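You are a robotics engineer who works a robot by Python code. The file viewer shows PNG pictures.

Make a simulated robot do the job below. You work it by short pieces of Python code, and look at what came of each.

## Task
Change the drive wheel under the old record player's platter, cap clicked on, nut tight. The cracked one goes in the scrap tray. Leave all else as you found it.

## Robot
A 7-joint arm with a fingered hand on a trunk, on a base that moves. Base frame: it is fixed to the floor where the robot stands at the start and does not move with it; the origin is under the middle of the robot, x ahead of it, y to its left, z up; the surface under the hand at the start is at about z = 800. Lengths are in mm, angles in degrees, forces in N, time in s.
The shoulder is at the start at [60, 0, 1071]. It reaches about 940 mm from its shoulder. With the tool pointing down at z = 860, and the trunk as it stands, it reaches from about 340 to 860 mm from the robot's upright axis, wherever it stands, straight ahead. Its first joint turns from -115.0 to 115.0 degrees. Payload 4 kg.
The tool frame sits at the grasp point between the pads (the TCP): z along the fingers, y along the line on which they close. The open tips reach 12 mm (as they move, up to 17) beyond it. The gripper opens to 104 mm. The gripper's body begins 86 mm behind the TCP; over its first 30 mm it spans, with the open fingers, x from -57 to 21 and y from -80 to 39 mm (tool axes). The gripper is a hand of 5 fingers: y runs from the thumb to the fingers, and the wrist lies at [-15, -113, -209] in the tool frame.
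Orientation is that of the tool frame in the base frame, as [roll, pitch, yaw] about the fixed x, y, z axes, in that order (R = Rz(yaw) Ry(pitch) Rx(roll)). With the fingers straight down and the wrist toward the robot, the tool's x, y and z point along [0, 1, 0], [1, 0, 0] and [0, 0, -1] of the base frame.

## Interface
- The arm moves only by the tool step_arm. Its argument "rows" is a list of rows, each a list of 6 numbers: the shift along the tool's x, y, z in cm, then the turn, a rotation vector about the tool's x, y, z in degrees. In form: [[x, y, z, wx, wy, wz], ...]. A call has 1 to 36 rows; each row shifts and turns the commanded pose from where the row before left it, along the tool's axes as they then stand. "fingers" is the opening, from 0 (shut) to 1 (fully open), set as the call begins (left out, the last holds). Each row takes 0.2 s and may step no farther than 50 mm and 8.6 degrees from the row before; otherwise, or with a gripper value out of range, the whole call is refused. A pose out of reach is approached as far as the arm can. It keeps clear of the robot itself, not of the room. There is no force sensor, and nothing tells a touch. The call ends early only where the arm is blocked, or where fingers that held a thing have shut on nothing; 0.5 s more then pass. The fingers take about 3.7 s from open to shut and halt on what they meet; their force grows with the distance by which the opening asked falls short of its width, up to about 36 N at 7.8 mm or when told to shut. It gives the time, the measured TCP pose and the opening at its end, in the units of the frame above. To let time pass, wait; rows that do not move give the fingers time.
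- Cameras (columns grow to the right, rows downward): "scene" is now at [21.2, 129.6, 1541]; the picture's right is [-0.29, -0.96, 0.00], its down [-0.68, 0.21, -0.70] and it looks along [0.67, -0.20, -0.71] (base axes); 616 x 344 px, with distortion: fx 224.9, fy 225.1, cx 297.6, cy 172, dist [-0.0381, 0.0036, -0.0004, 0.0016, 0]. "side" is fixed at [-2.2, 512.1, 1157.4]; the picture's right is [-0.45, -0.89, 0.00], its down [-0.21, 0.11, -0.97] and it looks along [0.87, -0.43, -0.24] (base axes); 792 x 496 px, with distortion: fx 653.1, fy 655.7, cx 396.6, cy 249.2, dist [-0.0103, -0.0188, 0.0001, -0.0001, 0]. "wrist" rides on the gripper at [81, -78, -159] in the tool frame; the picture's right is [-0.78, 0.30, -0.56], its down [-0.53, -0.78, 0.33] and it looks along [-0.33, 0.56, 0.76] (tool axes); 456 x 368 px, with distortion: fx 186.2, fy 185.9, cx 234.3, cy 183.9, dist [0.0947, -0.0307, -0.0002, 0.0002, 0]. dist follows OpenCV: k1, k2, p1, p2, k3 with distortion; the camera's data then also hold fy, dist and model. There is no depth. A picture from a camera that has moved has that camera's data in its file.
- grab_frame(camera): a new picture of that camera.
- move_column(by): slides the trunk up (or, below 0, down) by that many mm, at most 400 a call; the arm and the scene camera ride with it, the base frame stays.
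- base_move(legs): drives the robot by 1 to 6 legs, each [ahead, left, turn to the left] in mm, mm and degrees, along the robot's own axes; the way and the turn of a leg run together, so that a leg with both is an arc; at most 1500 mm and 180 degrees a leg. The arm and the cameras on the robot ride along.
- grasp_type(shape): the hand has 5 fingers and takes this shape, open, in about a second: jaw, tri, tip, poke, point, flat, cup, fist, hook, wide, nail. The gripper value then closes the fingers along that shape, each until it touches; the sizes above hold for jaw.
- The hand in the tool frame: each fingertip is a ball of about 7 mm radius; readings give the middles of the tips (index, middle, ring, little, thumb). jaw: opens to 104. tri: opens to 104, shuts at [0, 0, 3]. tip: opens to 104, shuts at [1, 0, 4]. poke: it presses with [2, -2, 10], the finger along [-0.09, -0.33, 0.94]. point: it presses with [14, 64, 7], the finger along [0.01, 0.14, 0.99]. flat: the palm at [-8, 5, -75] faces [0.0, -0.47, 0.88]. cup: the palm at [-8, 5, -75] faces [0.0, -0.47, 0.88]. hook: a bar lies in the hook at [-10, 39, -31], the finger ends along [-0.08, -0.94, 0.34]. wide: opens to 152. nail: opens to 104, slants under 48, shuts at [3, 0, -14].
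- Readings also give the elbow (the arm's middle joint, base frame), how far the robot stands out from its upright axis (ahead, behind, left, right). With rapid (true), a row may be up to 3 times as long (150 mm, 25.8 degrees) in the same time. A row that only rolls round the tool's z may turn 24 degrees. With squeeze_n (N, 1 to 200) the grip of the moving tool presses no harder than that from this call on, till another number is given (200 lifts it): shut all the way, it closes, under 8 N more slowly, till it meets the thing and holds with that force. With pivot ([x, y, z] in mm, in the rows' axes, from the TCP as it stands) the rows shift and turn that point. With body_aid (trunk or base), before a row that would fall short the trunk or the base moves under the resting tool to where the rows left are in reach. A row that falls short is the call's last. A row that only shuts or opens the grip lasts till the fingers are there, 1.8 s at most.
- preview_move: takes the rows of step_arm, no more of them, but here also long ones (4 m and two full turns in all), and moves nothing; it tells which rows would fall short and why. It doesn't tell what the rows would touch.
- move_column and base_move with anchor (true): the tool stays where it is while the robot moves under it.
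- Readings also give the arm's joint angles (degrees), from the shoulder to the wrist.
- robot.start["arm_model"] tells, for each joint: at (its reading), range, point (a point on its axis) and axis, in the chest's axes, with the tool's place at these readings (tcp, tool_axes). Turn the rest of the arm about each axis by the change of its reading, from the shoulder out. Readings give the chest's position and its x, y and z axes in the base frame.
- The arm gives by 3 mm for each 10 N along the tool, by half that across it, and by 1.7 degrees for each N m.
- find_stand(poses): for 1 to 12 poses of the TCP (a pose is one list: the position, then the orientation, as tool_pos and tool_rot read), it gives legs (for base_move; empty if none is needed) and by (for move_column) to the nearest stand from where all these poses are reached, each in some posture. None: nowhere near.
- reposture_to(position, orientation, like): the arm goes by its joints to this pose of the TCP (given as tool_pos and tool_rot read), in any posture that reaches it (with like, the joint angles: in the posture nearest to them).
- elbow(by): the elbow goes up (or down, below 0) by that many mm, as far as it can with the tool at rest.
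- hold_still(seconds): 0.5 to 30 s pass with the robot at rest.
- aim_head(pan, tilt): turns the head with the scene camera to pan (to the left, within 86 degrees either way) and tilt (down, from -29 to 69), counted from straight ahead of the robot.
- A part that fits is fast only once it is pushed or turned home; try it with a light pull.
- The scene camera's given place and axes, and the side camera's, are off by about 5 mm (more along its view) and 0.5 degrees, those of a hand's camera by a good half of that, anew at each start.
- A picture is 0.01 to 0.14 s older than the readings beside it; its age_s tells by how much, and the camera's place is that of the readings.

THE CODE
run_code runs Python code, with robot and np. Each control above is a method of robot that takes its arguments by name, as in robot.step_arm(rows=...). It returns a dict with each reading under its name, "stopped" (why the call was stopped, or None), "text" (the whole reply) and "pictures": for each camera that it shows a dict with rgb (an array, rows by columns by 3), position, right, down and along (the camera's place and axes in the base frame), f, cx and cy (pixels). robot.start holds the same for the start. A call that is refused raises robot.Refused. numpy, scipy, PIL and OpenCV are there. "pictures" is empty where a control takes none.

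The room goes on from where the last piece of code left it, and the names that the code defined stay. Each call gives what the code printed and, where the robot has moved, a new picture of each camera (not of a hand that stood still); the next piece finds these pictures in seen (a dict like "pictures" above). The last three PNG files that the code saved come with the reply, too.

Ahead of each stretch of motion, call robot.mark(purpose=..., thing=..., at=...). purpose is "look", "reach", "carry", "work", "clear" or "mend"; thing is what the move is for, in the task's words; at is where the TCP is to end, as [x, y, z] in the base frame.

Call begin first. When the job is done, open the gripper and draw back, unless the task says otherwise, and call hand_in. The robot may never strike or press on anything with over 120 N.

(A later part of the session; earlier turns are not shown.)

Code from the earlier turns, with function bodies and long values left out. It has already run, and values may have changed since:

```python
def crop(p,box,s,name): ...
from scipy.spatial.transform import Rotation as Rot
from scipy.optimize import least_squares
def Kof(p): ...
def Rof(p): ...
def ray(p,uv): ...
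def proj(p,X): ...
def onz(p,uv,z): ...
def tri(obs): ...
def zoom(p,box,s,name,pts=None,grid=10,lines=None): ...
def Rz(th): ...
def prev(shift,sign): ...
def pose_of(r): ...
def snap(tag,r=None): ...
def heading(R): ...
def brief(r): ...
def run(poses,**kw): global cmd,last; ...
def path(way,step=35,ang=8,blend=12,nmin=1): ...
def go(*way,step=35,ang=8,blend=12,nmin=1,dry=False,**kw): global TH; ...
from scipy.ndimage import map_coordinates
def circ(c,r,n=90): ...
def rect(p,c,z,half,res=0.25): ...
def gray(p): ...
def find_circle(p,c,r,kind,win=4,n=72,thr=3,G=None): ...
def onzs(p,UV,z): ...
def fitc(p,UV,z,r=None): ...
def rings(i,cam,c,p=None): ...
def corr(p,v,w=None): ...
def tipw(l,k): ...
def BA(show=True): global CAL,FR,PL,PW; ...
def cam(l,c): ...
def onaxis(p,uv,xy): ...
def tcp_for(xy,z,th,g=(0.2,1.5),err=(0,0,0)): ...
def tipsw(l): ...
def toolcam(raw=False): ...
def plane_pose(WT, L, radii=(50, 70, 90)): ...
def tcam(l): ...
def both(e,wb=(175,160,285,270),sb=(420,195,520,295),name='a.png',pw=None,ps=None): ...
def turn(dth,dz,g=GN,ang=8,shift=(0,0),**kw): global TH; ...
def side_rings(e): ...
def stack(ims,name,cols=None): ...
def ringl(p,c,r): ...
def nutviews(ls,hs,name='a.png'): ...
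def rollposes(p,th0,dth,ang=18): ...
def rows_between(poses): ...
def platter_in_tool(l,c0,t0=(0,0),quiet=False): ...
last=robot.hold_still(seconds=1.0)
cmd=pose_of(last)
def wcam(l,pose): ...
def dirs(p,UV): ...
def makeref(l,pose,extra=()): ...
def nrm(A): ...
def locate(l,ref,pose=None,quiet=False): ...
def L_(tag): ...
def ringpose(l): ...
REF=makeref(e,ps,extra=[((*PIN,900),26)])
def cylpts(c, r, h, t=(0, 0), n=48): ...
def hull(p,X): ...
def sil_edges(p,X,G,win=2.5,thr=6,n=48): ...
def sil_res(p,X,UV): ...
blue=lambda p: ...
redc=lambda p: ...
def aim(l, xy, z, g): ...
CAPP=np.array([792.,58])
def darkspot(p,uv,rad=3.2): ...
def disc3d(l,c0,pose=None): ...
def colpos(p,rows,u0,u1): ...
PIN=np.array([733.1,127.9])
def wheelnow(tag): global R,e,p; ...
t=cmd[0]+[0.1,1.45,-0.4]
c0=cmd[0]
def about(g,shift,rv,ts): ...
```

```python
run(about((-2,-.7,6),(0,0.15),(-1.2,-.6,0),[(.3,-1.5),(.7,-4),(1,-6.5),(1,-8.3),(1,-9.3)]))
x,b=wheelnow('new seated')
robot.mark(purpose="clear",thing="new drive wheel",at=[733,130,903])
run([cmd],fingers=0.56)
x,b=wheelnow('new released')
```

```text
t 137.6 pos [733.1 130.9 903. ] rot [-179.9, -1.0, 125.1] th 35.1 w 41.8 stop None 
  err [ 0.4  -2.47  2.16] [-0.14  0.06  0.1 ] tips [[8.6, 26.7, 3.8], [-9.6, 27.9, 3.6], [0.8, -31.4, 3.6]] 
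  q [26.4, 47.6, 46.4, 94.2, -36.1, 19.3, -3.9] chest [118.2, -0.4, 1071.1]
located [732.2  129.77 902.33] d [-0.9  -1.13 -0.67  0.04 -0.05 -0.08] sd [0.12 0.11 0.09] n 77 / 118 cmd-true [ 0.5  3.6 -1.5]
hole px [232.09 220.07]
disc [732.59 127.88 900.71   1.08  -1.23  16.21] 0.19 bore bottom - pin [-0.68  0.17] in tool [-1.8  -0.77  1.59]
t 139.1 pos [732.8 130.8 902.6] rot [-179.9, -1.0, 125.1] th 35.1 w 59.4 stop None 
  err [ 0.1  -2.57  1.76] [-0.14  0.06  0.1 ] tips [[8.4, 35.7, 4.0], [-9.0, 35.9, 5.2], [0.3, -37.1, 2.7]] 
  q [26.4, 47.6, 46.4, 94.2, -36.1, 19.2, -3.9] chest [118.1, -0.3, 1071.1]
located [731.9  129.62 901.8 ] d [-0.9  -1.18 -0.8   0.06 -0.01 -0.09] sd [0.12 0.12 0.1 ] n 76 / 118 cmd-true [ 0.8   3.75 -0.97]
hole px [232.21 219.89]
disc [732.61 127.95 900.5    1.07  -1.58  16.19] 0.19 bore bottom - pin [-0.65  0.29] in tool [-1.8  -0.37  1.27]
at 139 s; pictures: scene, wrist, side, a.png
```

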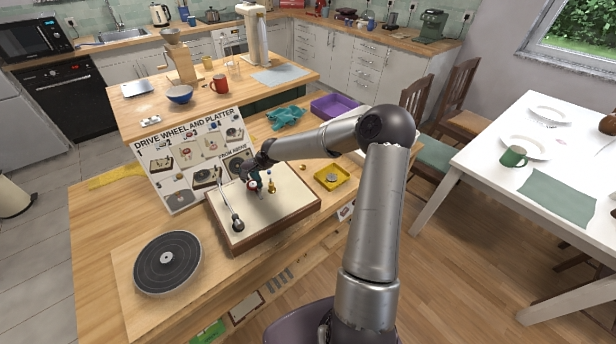

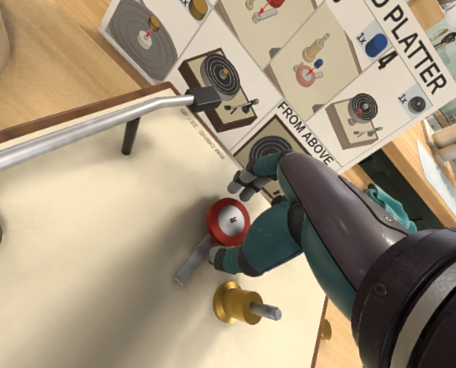

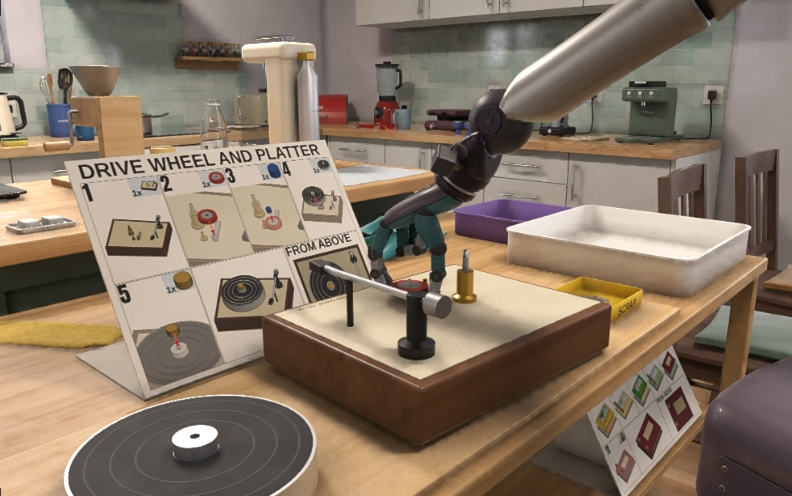

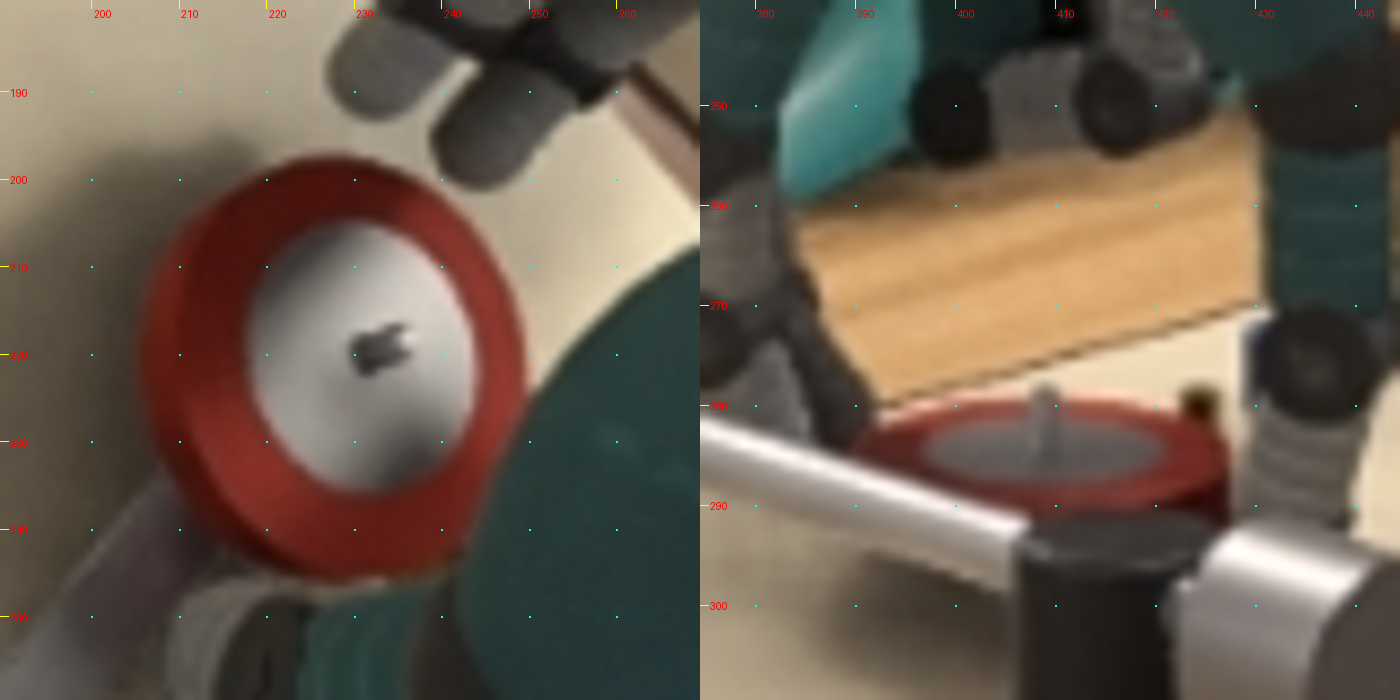

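```python
l=L_('cap released'); REF2=makeref(l,l['pose'],extra=[((*PIN,900),28)])
def capfit(l,c0,free=False):
    w=wcam(l,l['pose']); s=cam(l,'side'); x=np.array(c0,float)
    for it in range(2):
        X=cylpts(x[:3],7.56,11.8); E=[sil_edges(q,X,-q['rgb'][...,0].astype(float)) for q in (w,s)]
        f=lambda x:np.concatenate([sil_res(q,cylpts(x[:3],7.56,11.8),E_) for q,E_ in zip((w,s),E)])
        x=least_squares(f,x,loss='cauchy',f_scale=.2).x
    return x
CAPW=capfit(l,l['pose'][0]+l['pose'][1]@[.5,1.8,5.5]); print(CAPW,l['pose'][1].T@(CAPW-l['pose'][0]))
robot.mark(purpose="reach",thing="cap",at=[791,55,892])
x,y,z=cmd[0]; TH=35
go((x,y,936,35),(*CAPP,932,35),(*CAPP,908,35),step=18,blend=5)
e=snap('over cap2'); p,R=locate(e,REF2)
t=aim(e,CAPW[:2],891.7,(0.2,1.7,4)); t=(t+np.array([*CAPP,890.9]))/2; print(t)
run([(t+[0,0,d],cmd[1]) for d in (14,9,5,2,0.6,0)],fingers=0.24)
e=snap('at cap2'); p,R=locate(e,REF2); print(R.T@(CAPW-p))
both(e,wb=(190,180,270,260),sb=(395,240,475,320))
```

```text
[791.98  55.84 886.38] [-0.05  1.91  5.12]
t 141.9 pos [792.4  53.9 909.8] rot [-180.0, 0.1, 125.0] th 35.0 w 59.4 stop None 
  err [ 0.4 -4.1  1.8] [-0.08 -0.06  0.  ] tips [[8.4, 35.7, 4.0], [-9.0, 35.9, 5.2], [0.3, -37.1, 2.7]] 
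  q [34.1, 56.6, 52.8, 81.2, -35.8, 29.2, -17.1] chest [118.2, -0.6, 1071.3]
located [790.97  54.02 908.68] d [-1.43  0.12 -1.12  0.08 -0.13 -0.02] sd [0.06 0.04 0.07] n 113 / 148 cmd-true [ 1.03  3.98 -0.68]
[791.86  58.34 890.96]
t 143.4 pos [789.8  53.5 892.7] rot [-180.0, 0.1, 125.0] th 35.0 w 23.9 stop None 
  err [-2.06 -4.84  1.74] [-0.08 -0.06  0.  ] tips [[8.1, 19.7, 4.9], [-9.5, 19.9, 3.8], [-0.5, -19.7, 2.8]] 
  q [33.5, 57.8, 51.5, 81.7, -36.4, 27.3, -17.0] chest [118.3, -0.6, 1071.3]
located [790.48  54.68 892.16] d [ 0.68  1.18 -0.54  0.09 -0.11 -0.02] sd [0.05 0.03 0.06] n 131 / 148 cmd-true [ 1.38  3.66 -1.2 ]
[0.1  1.88 5.78]
at 143 s; pictures: scene, wrist, side, a.png
```

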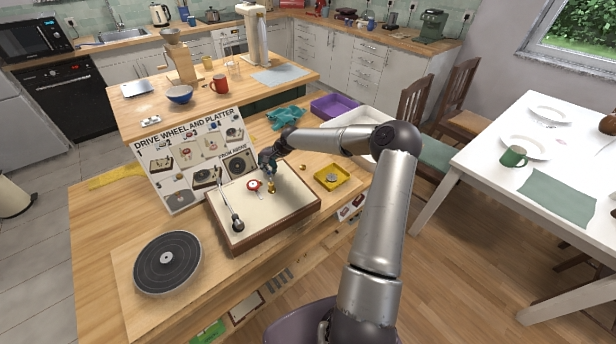

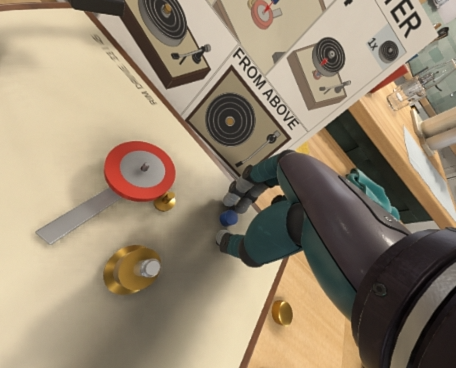

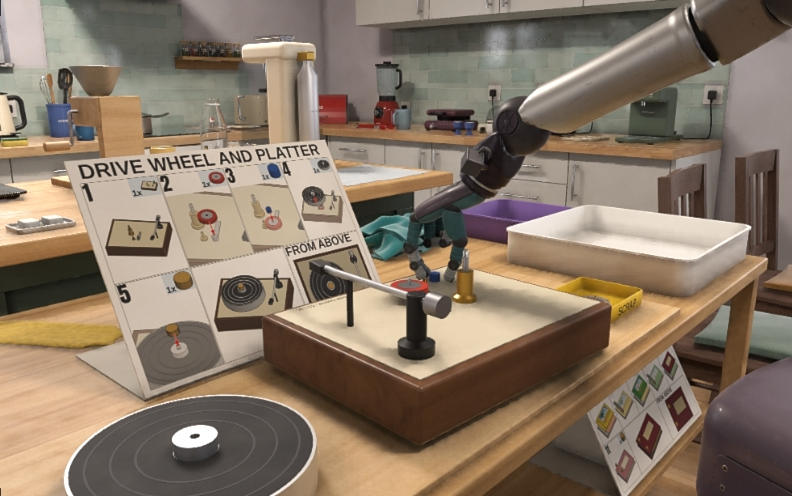

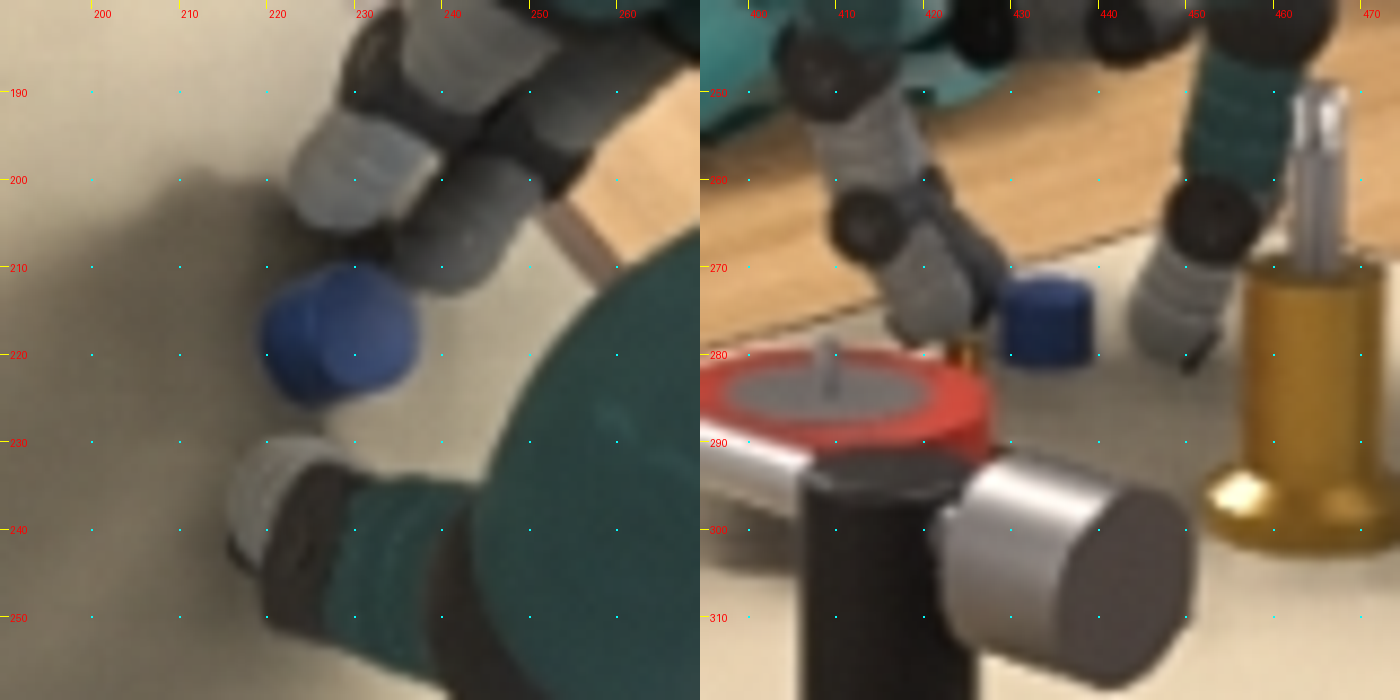

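```python
run([cmd],fingers=0,squeeze_n=12)
e1=snap('cap regripped'); locate(e1,REF2)
both(e1,wb=(200,190,260,250),sb=(405,250,465,310),name='b.png')
assert 5<last['width']<13
robot.mark(purpose="carry",thing="cap",at=[732,127,923])
x,y,z=cmd[0]; t=np.array(tcp_for(PIN,0,35,g=(0.1,1.9))[:2])+[0.4,3.3]
ps=path([(x,y,z,35),(x,y,929,35),(*t,929,35),(*t,922.3,35)],16,8,4)
run(ps+ps[-1:])
e=snap('cap over pin'); p,R=locate(e,REF)
both(e,wb=(200,190,260,250),sb=(380,245,440,305))
```

```text
t 145.0 pos [789.8  53.2 892.5] rot [-180.0, 0.1, 125.0] th 35.0 w 7.9 stop None 
  err [-2.06 -5.14  1.54] [-0.08 -0.06  0.  ] tips [[8.5, 11.2, 4.3], [-9.1, 10.4, 4.0], [-0.2, -11.0, 2.7]] 
  q [33.5, 57.8, 51.5, 81.7, -36.4, 27.2, -17.0] chest [118.3, -0.6, 1071.3]
located [790.46  54.4  891.99] d [ 0.66  1.2  -0.51  0.09 -0.11 -0.03] sd [0.05 0.03 0.05] n 131 / 148 cmd-true [ 1.41  3.94 -1.03]
t 147.6 pos [732.  129.4 922.2] rot [-180.0, 0.1, 125.0] th 35.0 w 7.3 stop None 
  err [-0.   -0.63 -0.1 ] [-0.08 -0.06  0.  ] tips [[9.2, 10.2, 4.0], [-9.1, 10.4, 4.0], [-0.4, -11.5, 2.7]] 
  q [27.6, 45.4, 48.4, 94.3, -36.5, 21.2, -3.2] chest [118.0, -0.3, 1071.0]
located [731.59 128.15 923.11] d [-0.41 -1.25  0.91  0.14 -0.04 -0.03] sd [0.1  0.1  0.09] n 97 / 118 cmd-true [ 0.41  1.88 -0.81]
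at 148 s; pictures: scene, wrist, side, b.png, a.png
```

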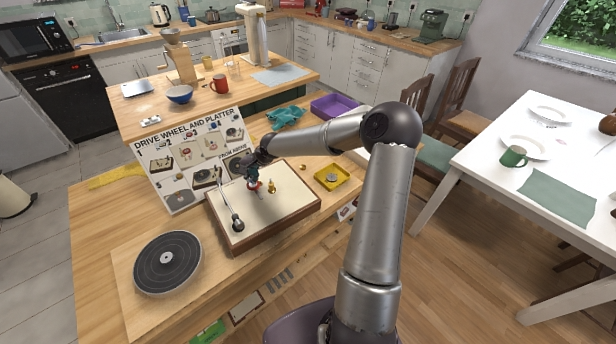

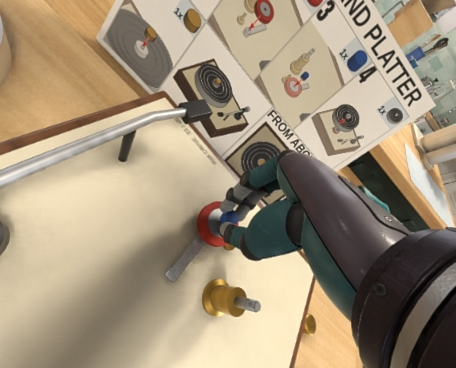

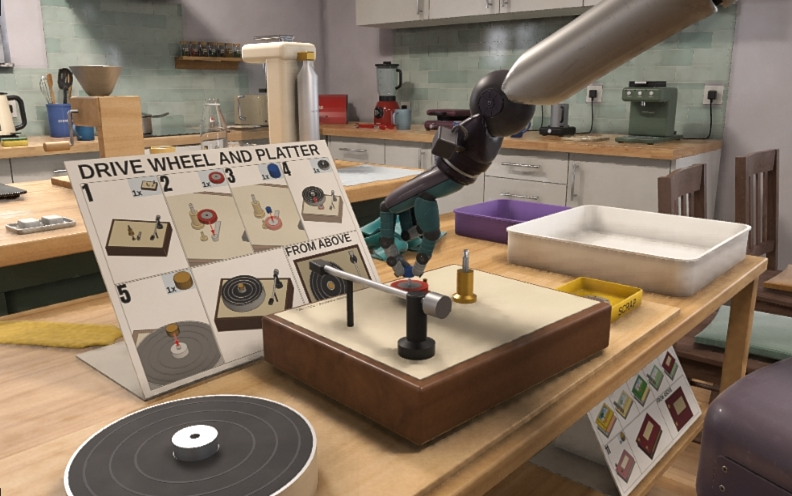

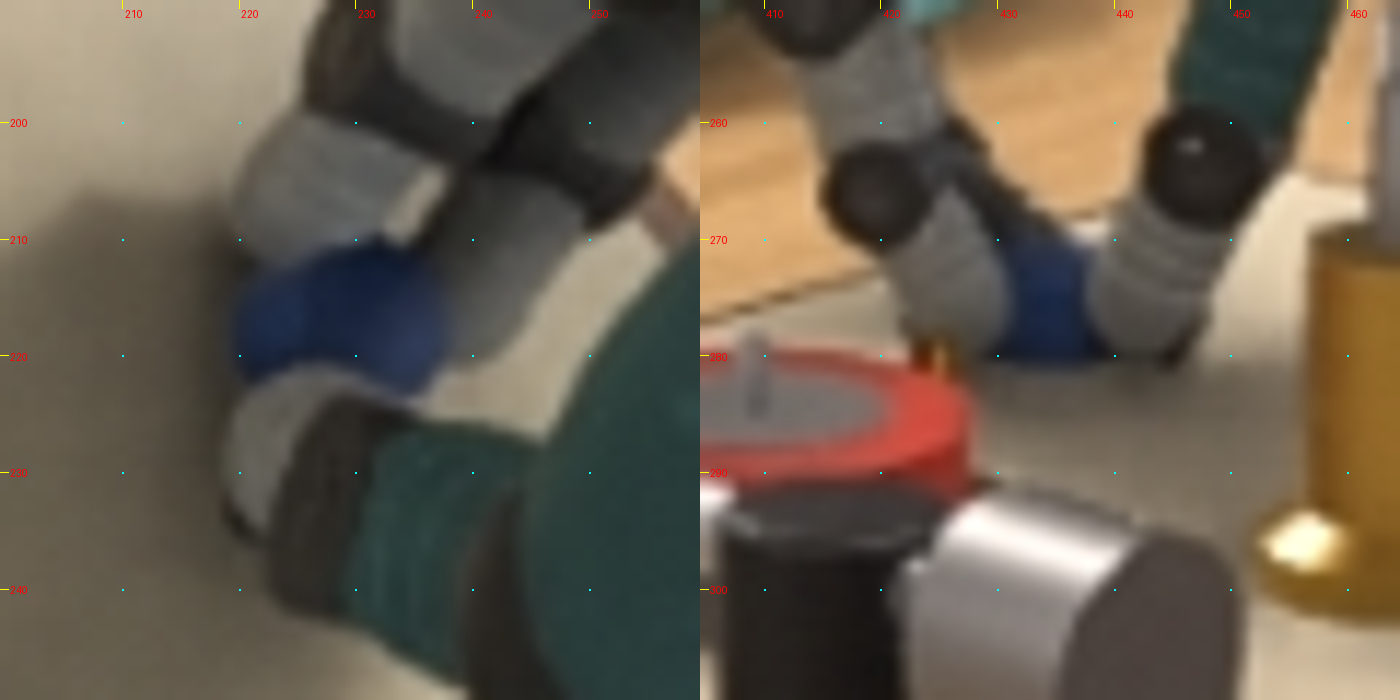

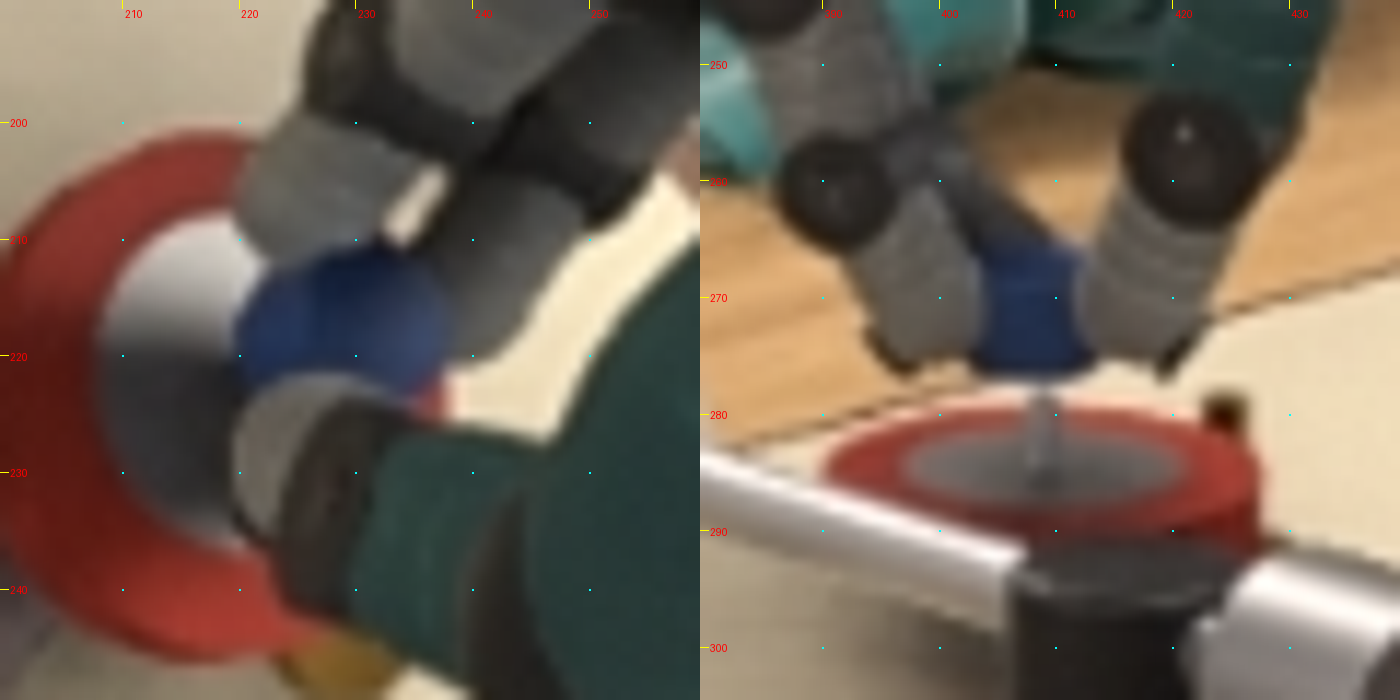

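```python
def capheld(l,tilt=False,show=None):
    w=wcam(l,l['pose']); s=cam(l,'side'); p,R=l['pose']; x=np.r_[p+R@[0,1.5,5.5],0,0]
    for it in range(3):
        X=cylpts(x[:3],7.56,11.8,x[3:]); E=[sil_edges(q,X,-np.sqrt(q['rgb'][...,0].astype(float))*14,win=2,thr=6,n=64) for q in (w,s)]
        cw=proj(w,x[:3])[0]; cs=proj(s,x[:3])[0]
        a=np.degrees(np.arctan2(*(E[0]-cw)[:,::-1].T)); E[0]=E[0][((a>-125)&(a<40))|(a>160)|(a<-155)]
        a=np.degrees(np.arctan2(*(E[1]-cs)[:,::-1].T)); E[1]=E[1][((a>42)&(a<138))|((a<-55)&(a>-125))]
        f=lambda x:np.concatenate([sil_res(q,cylpts(x[:3],7.56,11.8,x[3:]),E_) for q,E_ in zip((w,s),E)]+[x[3:]*(.05 if tilt else 5)])
        x=least_squares(f,x,loss='soft_l1',f_scale=.2).x
    print(l['tag'],x,'tool',R.T@(x[:3]-p),'%.2f'%f(x).std(),[len(k) for k in E]); return x
for t in ('cap gripped3','cap pulled','cap regripped','cap over pin'):
    capheld(L_(t)); capheld(L_(t),True)
```

```text
cap gripped3 [734.99 126.99 905.89  -0.01   0.  ] tool [-1.38  3.04  5.54] 0.68 [28, 28]
cap gripped3 [734.62 127.23 906.45 -11.03  -1.54] tool [-0.97  2.87  4.98] 0.67 [31, 30]
cap pulled [735.04 126.64 913.43  -0.01   0.  ] tool [-1.55  3.13  4.95] 0.73 [34, 29]
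cap pulled [734.89 126.69 914.01 -10.39   0.71] tool [-1.43  3.03  4.37] 0.68 [34, 27]
cap regripped [790.98  55.27 888.04  -0.     0.  ] tool [0.42 0.92 3.96] 0.49 [37, 29]
cap regripped [790.95  55.27 888.07  -0.95   0.05] tool [0.43 0.9  3.93] 0.48 [37, 28]
cap over pin [732.52 128.59 918.77   0.    -0.  ] tool [-0.16  1.01  4.34] 0.59 [34, 29]
cap over pin [732.47 128.47 918.64   2.81   1.29] tool [-0.24  0.9   4.47] 0.55 [34, 28]
at 148 s; pictures: none, as the robot has not moved
```

```python
def bl(q):
    I=q['rgb'].astype(float); return np.clip((I[...,2]-I[...,1])/(I.sum(2)+15)*400,0,None)
def half_edges(p,X,G,n=64,win=2.5):
    V,eq=hull(p,X); V=np.vstack([V,V[:1]]); s=np.r_[0,np.cumsum(np.linalg.norm(np.diff(V,axis=0),axis=1))]; out=[]; t=np.linspace(-win,win,41)
    for u in np.linspace(0,s[-1],n,endpoint=False):
        q=np.array([np.interp(u,s,V[:,0]),np.interp(u,s,V[:,1])]); nn=eq[np.argmax(eq[:,:2]@q+eq[:,2]),:2]; uv=q+t[:,None]*nn
        v=map_coordinates(G,[uv[:,1],uv[:,0]],order=1); a,b=v[:5].mean(),v[-5:].mean()
        if a-b>10: out.append(q+nn*(np.clip((v-b)/(a-b),0,1).mean()-.5)*2*win)
    return np.array(out)
def capheld(l,tilt=False,show=None,full=False):
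    w=wcam(l,l['pose']); s=cam(l,'side'); p,R=l['pose']; x=np.r_[p+R@[0,1.5,5.5],0,0]
    for it in range(3):
        X=cylpts(x[:3],7.5,11.8,x[3:]); E=[half_edges(q,X,q['rgb'][...,2].astype(float)-q['rgb'][...,1]*.95) for q in (w,s)]
        cw=proj(w,x[:3])[0]; cs=proj(s,x[:3])[0]
        if not full:
            a=np.degrees(np.arctan2(*(E[0]-cw)[:,::-1].T)); E[0]=E[0][((a>-100)&(a<40))|(a>160)|(a<-160)]
            a=np.degrees(np.arctan2(*(E[1]-cs)[:,::-1].T)); E[1]=E[1][((a>48)&(a<132))|((a<-55)&(a>-125))]
        f=lambda x:np.concatenate([sil_res(q,cylpts(x[:3],7.5,11.8,x[3:]),E_) for q,E_ in zip((w,s),E)]+[x[3:]*(.05 if tilt else 5)])
        x=least_squares(f,x,loss='soft_l1',f_scale=.2).x
    print(l['tag'],x,'tool',R.T@(x[:3]-p),'%.2f'%f(x).std(),[len(k) for k in E])
    if show is not None:
        X=cylpts(x[:3],7.5,11.8,x[3:],n=20)
        show+=[zoom(w,(213,203,243,233),12,'t.png',pts=proj(w,X),grid=0),zoom(s,(int(cs[0])-15,int(cs[1])-15,int(cs[0])+15,int(cs[1])+15),12,'t.png',pts=proj(s,X),grid=0)]
    return x
ims=[]
capheld(L_('at cap'),full=True);capheld(L_('at cap2'),full=True)
for t in ('cap gripped3','cap pulled','cap regripped','cap over pin'):
    capheld(L_(t),show=ims); capheld(L_(t),True)
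import os; os.remove('t.png'); stack(ims,'a.png',4)
```

```text
at cap [733.08 128.17 906.5   -0.01   0.  ] tool [-0.78  1.88  4.15] 0.19 [64, 64]
at cap2 [791.81  56.08 886.9   -0.01  -0.  ] tool [0.4  1.87 5.27] 0.16 [64, 64]
cap gripped3 [732.62 127.29 906.56  -0.01   0.  ] tool [0.21 1.26 4.86] 0.15 [33, 27]
cap gripped3 [732.67 127.19 906.62  -5.19   2.65] tool [0.1  1.25 4.8 ] 0.16 [33, 27]
cap pulled [732.28 127.16 914.45  -0.01   0.  ] tool [0.45 1.16 3.92] 0.16 [33, 26]
cap pulled [732.4  127.18 914.43  -4.64   0.66] tool [0.4  1.28 3.94] 0.17 [33, 27]
cap regripped [790.75  55.22 888.41  -0.01   0.  ] tool [0.51 0.7  3.58] 0.14 [33, 26]
cap regripped [790.77  55.24 888.47  -3.68   0.27] tool [0.51 0.73 3.52] 0.13 [33, 27]
cap over pin [732.   128.57 919.48  -0.     0.  ] tool [0.12 0.57 3.63] 0.10 [33, 26]
cap over pin [731.97 128.48 919.46   0.45   2.29] tool [0.06 0.49 3.65] 0.10 [33, 26]
at 148 s; pictures: a.png
```

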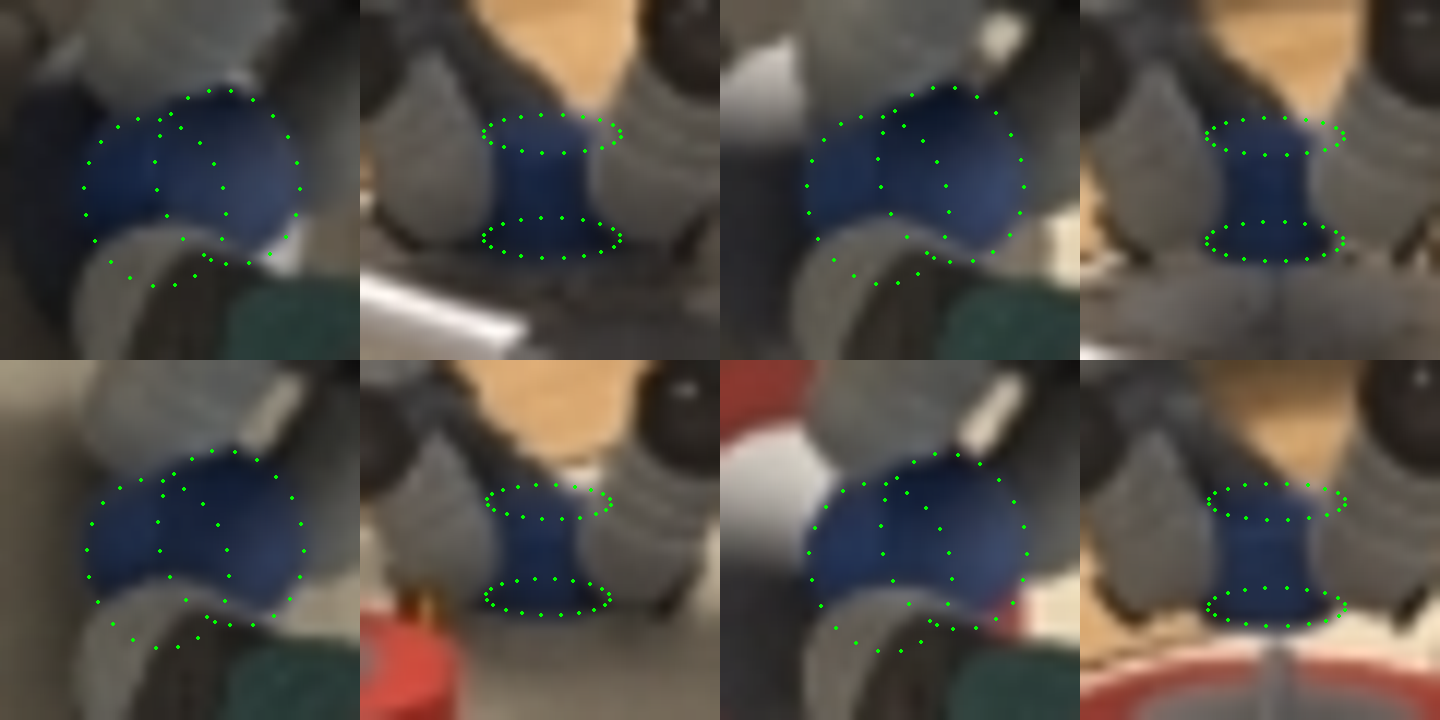

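```python
t=cmd[0]+[0.35,0.0,-3.0]
run([((t+cmd[0])/2,cmd[1]),(t,cmd[1]),(t,cmd[1])])
def capnow(tag):
    global e,p,R
    e=snap(tag); p,R=locate(e,REF); x=capheld(e); print('off pin',x[:2]+[.65,.65]-PIN)
    both(e,wb=(200,190,260,250),sb=(380,245,440,305)); return x
x=capnow('cap at tip')
```

```text
t 148.4 pos [732.8 127.5 919.9] rot [-180.0, 0.1, 125.0] th 35.0 w 7.3 stop None 
  err [ 0.45 -2.53  0.6 ] [-0.08 -0.06  0.  ] tips [[9.2, 10.2, 4.0], [-9.1, 10.4, 4.0], [-1.1, -12.5, 3.1]] 
  q [27.5, 45.7, 48.0, 94.3, -36.7, 20.9, -3.3] chest [118.1, -0.3, 1071.0]
located [732.08 127.09 919.67] d [-0.72 -0.41 -0.23  0.11 -0.02 -0.02] sd [0.1  0.1  0.09] n 97 / 118 cmd-true [ 0.27  2.94 -0.37]
cap at tip [732.76 127.41 915.71  -0.    -0.  ] tool [-0.13  0.73  3.96] 0.17 [33, 26]
off pin [0.31 0.16]
at 148 s; pictures: scene, wrist, side, a.png
```

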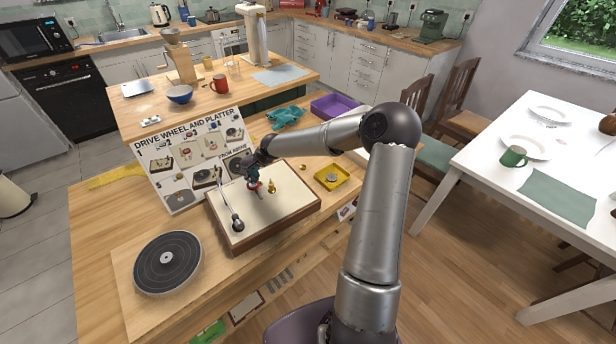

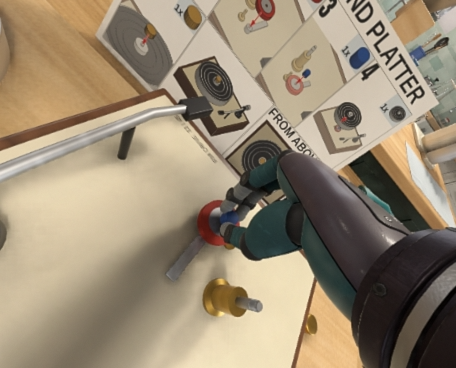

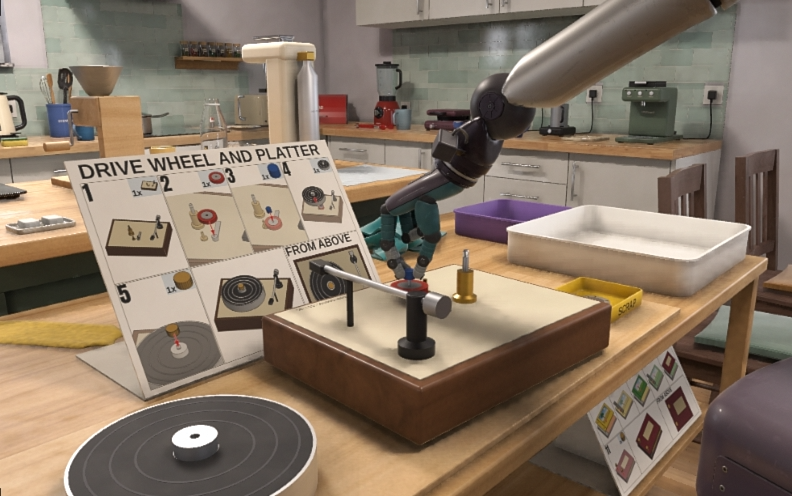

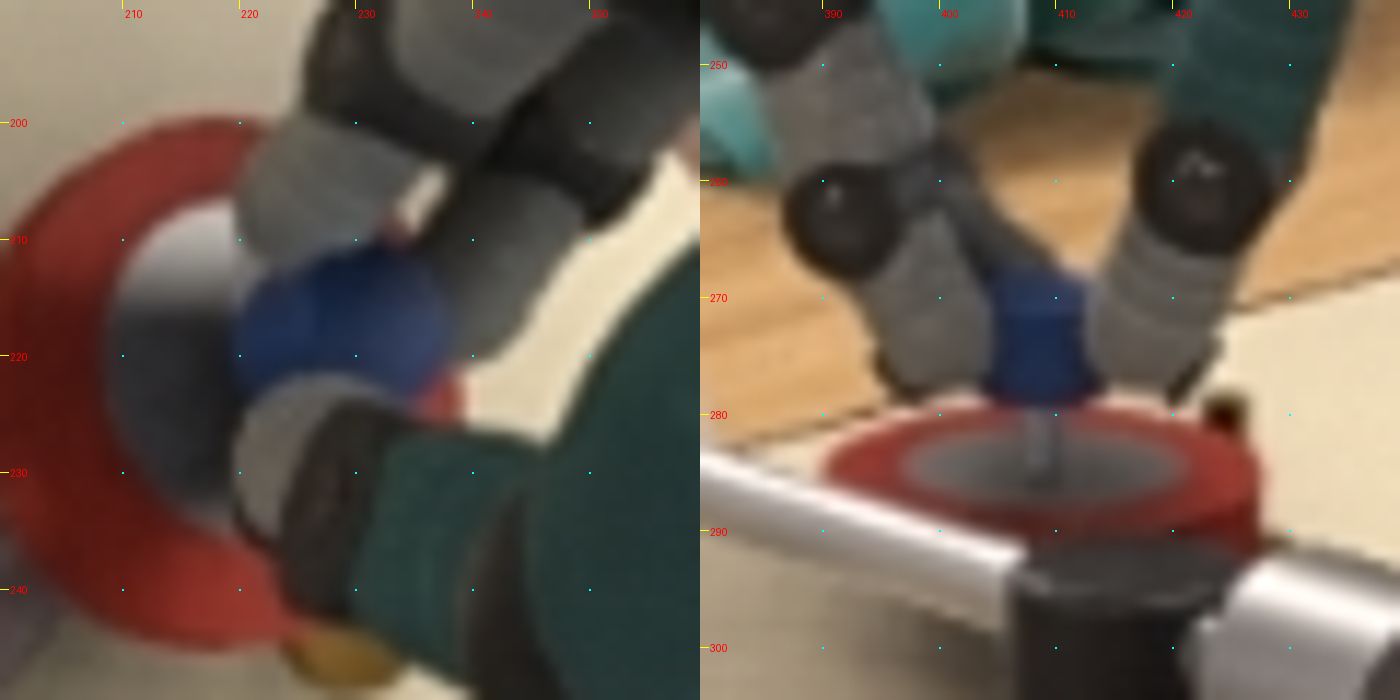

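```python
robot.mark(purpose="work",thing="cap",at=[732,127,910])
c0=cmd[0]
run([(c0+[-0.1,0.1,d],cmd[1]) for d in (-0.6,-1.6,-3.0,-4.5)])
x=capnow('cap start')
```

```text
t 149.5 pos [731.5 126.6 916.4] rot [-180.0, 0.1, 125.0] th 35.0 w 7.3 stop None 
  err [-0.75 -3.53  1.6 ] [-0.08 -0.06  0.  ] tips [[9.2, 10.2, 4.0], [-9.1, 10.4, 4.0], [-1.1, -12.5, 3.1]] 
  q [27.4, 45.9, 47.7, 94.6, -36.8, 20.4, -3.2] chest [118.1, -0.3, 1071.0]
located [731.32 126.52 916.21] d [-0.18 -0.08 -0.19  0.11  0.01 -0.02] sd [0.11 0.1  0.09] n 94 / 118 cmd-true [ 0.93  3.61 -1.41]
cap start [732.1  126.9  911.96  -0.01   0.  ] tool [-0.14  0.85  4.25] 0.17 [33, 26]
off pin [-0.35 -0.35]
at 149 s; pictures: scene, wrist, side, a.png
```

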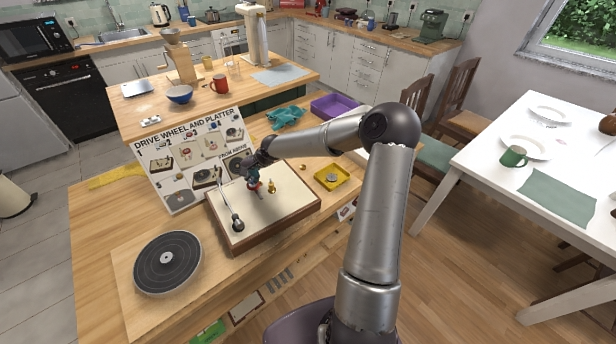

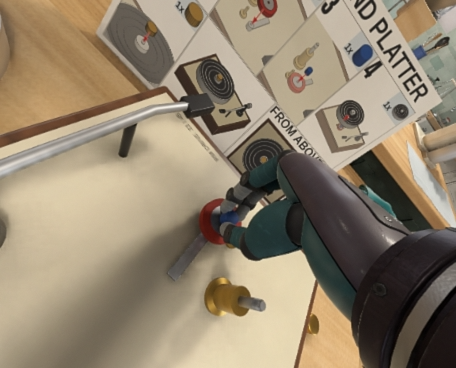

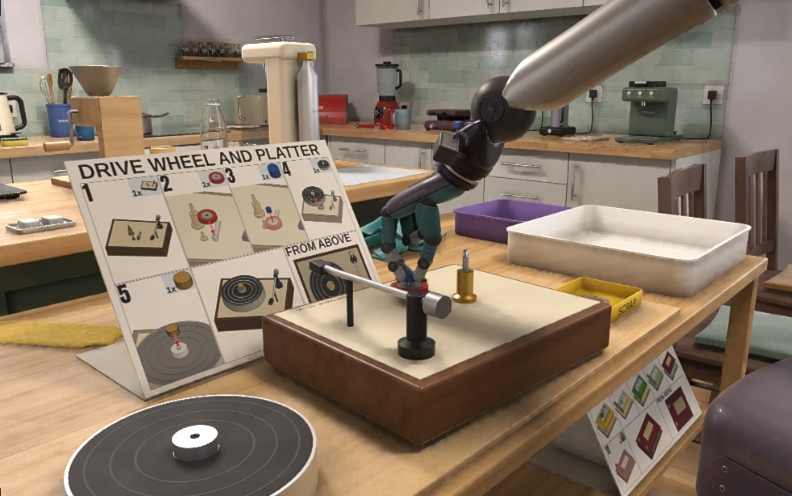

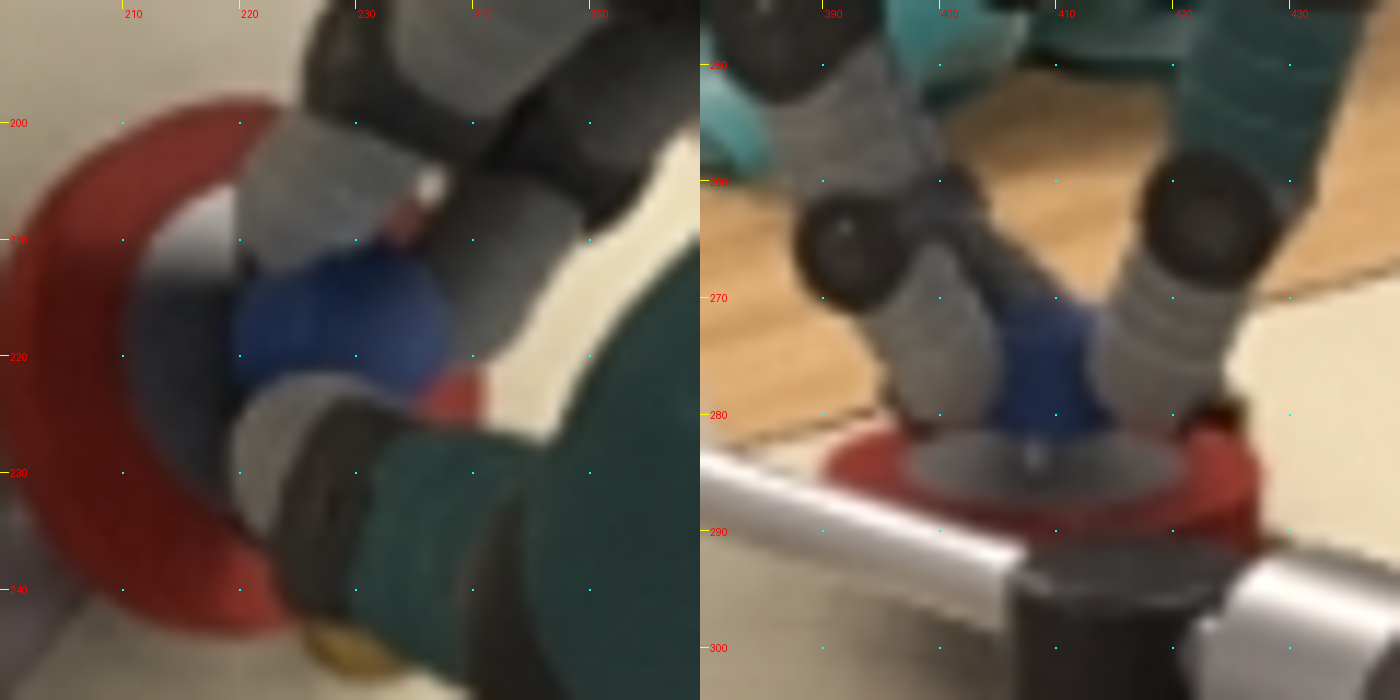

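```python
c0=cmd[0]
run([(c0+[0.3,0.4,d],cmd[1]) for d in (-1.2,-2.8,-4.4,-6,-7.5,-8.8,-8.8)])
x=capnow('cap pressed')
```

```text
t 150.9 pos [731.4 127.2 910.4] rot [179.8, 0.1, 125.2] th 35.2 w 7.3 stop None 
  err [-1.15 -3.33  4.4 ] [ 0.03 -0.22  0.2 ] tips [[9.2, 10.2, 4.0], [-9.2, 9.3, 4.2], [-1.1, -12.5, 3.1]] 
  q [26.6, 46.4, 46.8, 94.5, -37.2, 19.4, -3.0] chest [118.2, 0.6, 1071.7]
located [732.31 127.52 910.78] d [ 0.91  0.32  0.38  0.11 -0.08 -0.15] sd [0.1  0.11 0.1 ] n 84 / 118 cmd-true [ 0.24  3.01 -4.78]
cap pressed [733.65 127.63 907.11  -0.01   0.  ] tool [-0.67  1.14  3.68] 0.17 [32, 24]
off pin [1.2  0.38]
at 151 s; pictures: scene, wrist, side, a.png
```

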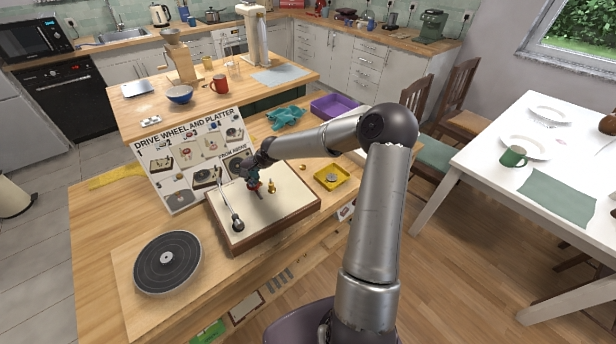

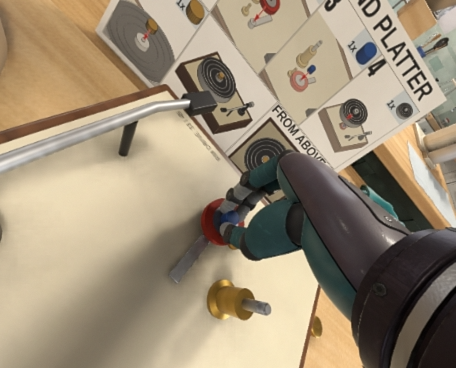

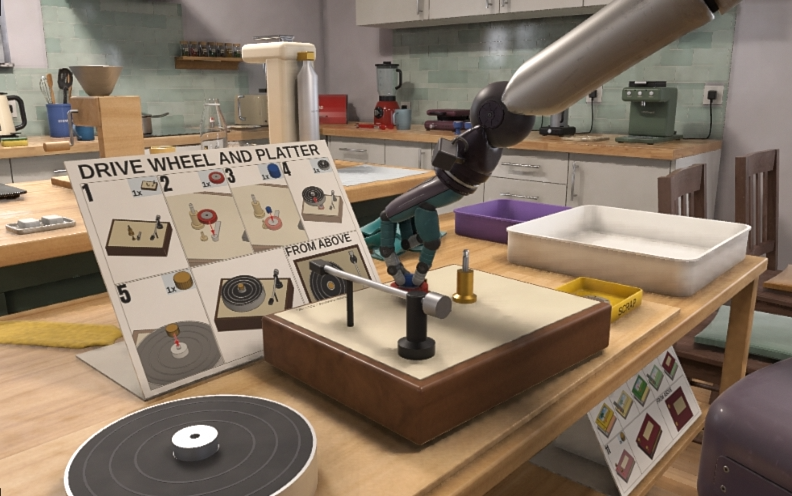

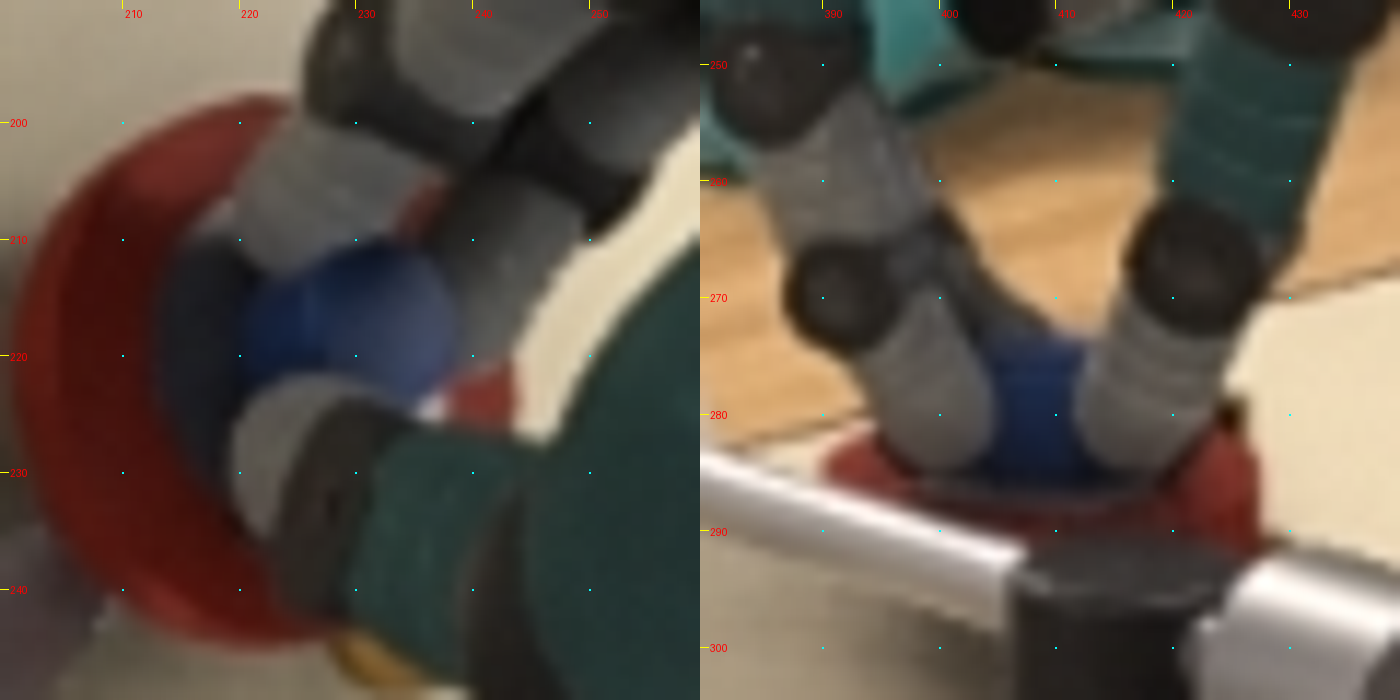

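```python
c0=cmd[0]
run([(np.array([c0[0],c0[1],z]),cmd[1]) for z in (908,910,911,911.5,911.5)])
x=capnow('cap pulltest')
```

```text
t 152.0 pos [732.7 128.  912.2] rot [180.0, 0.1, 125.1] th 35.1 w 7.4 stop None 
  err [ 0.15 -2.53  0.7 ] [-0.08 -0.06  0.1 ] tips [[9.2, 10.2, 4.0], [-9.2, 9.3, 4.2], [-1.1, -12.5, 3.1]] 
  q [26.8, 46.3, 47.0, 94.4, -37.0, 19.9, -3.1] chest [118.0, -0.3, 1071.8]
located [732.43 127.19 911.84] d [-0.27 -0.81 -0.36  0.1  -0.04 -0.1 ] sd [0.1  0.11 0.09] n 86 / 118 cmd-true [ 0.12  3.34 -0.34]
cap pulltest [733.16 127.46 908.43  -0.01   0.  ] tool [-0.19  0.75  3.41] 0.13 [32, 24]
off pin [0.71 0.21]
at 152 s; pictures: scene, wrist, side, a.png
```

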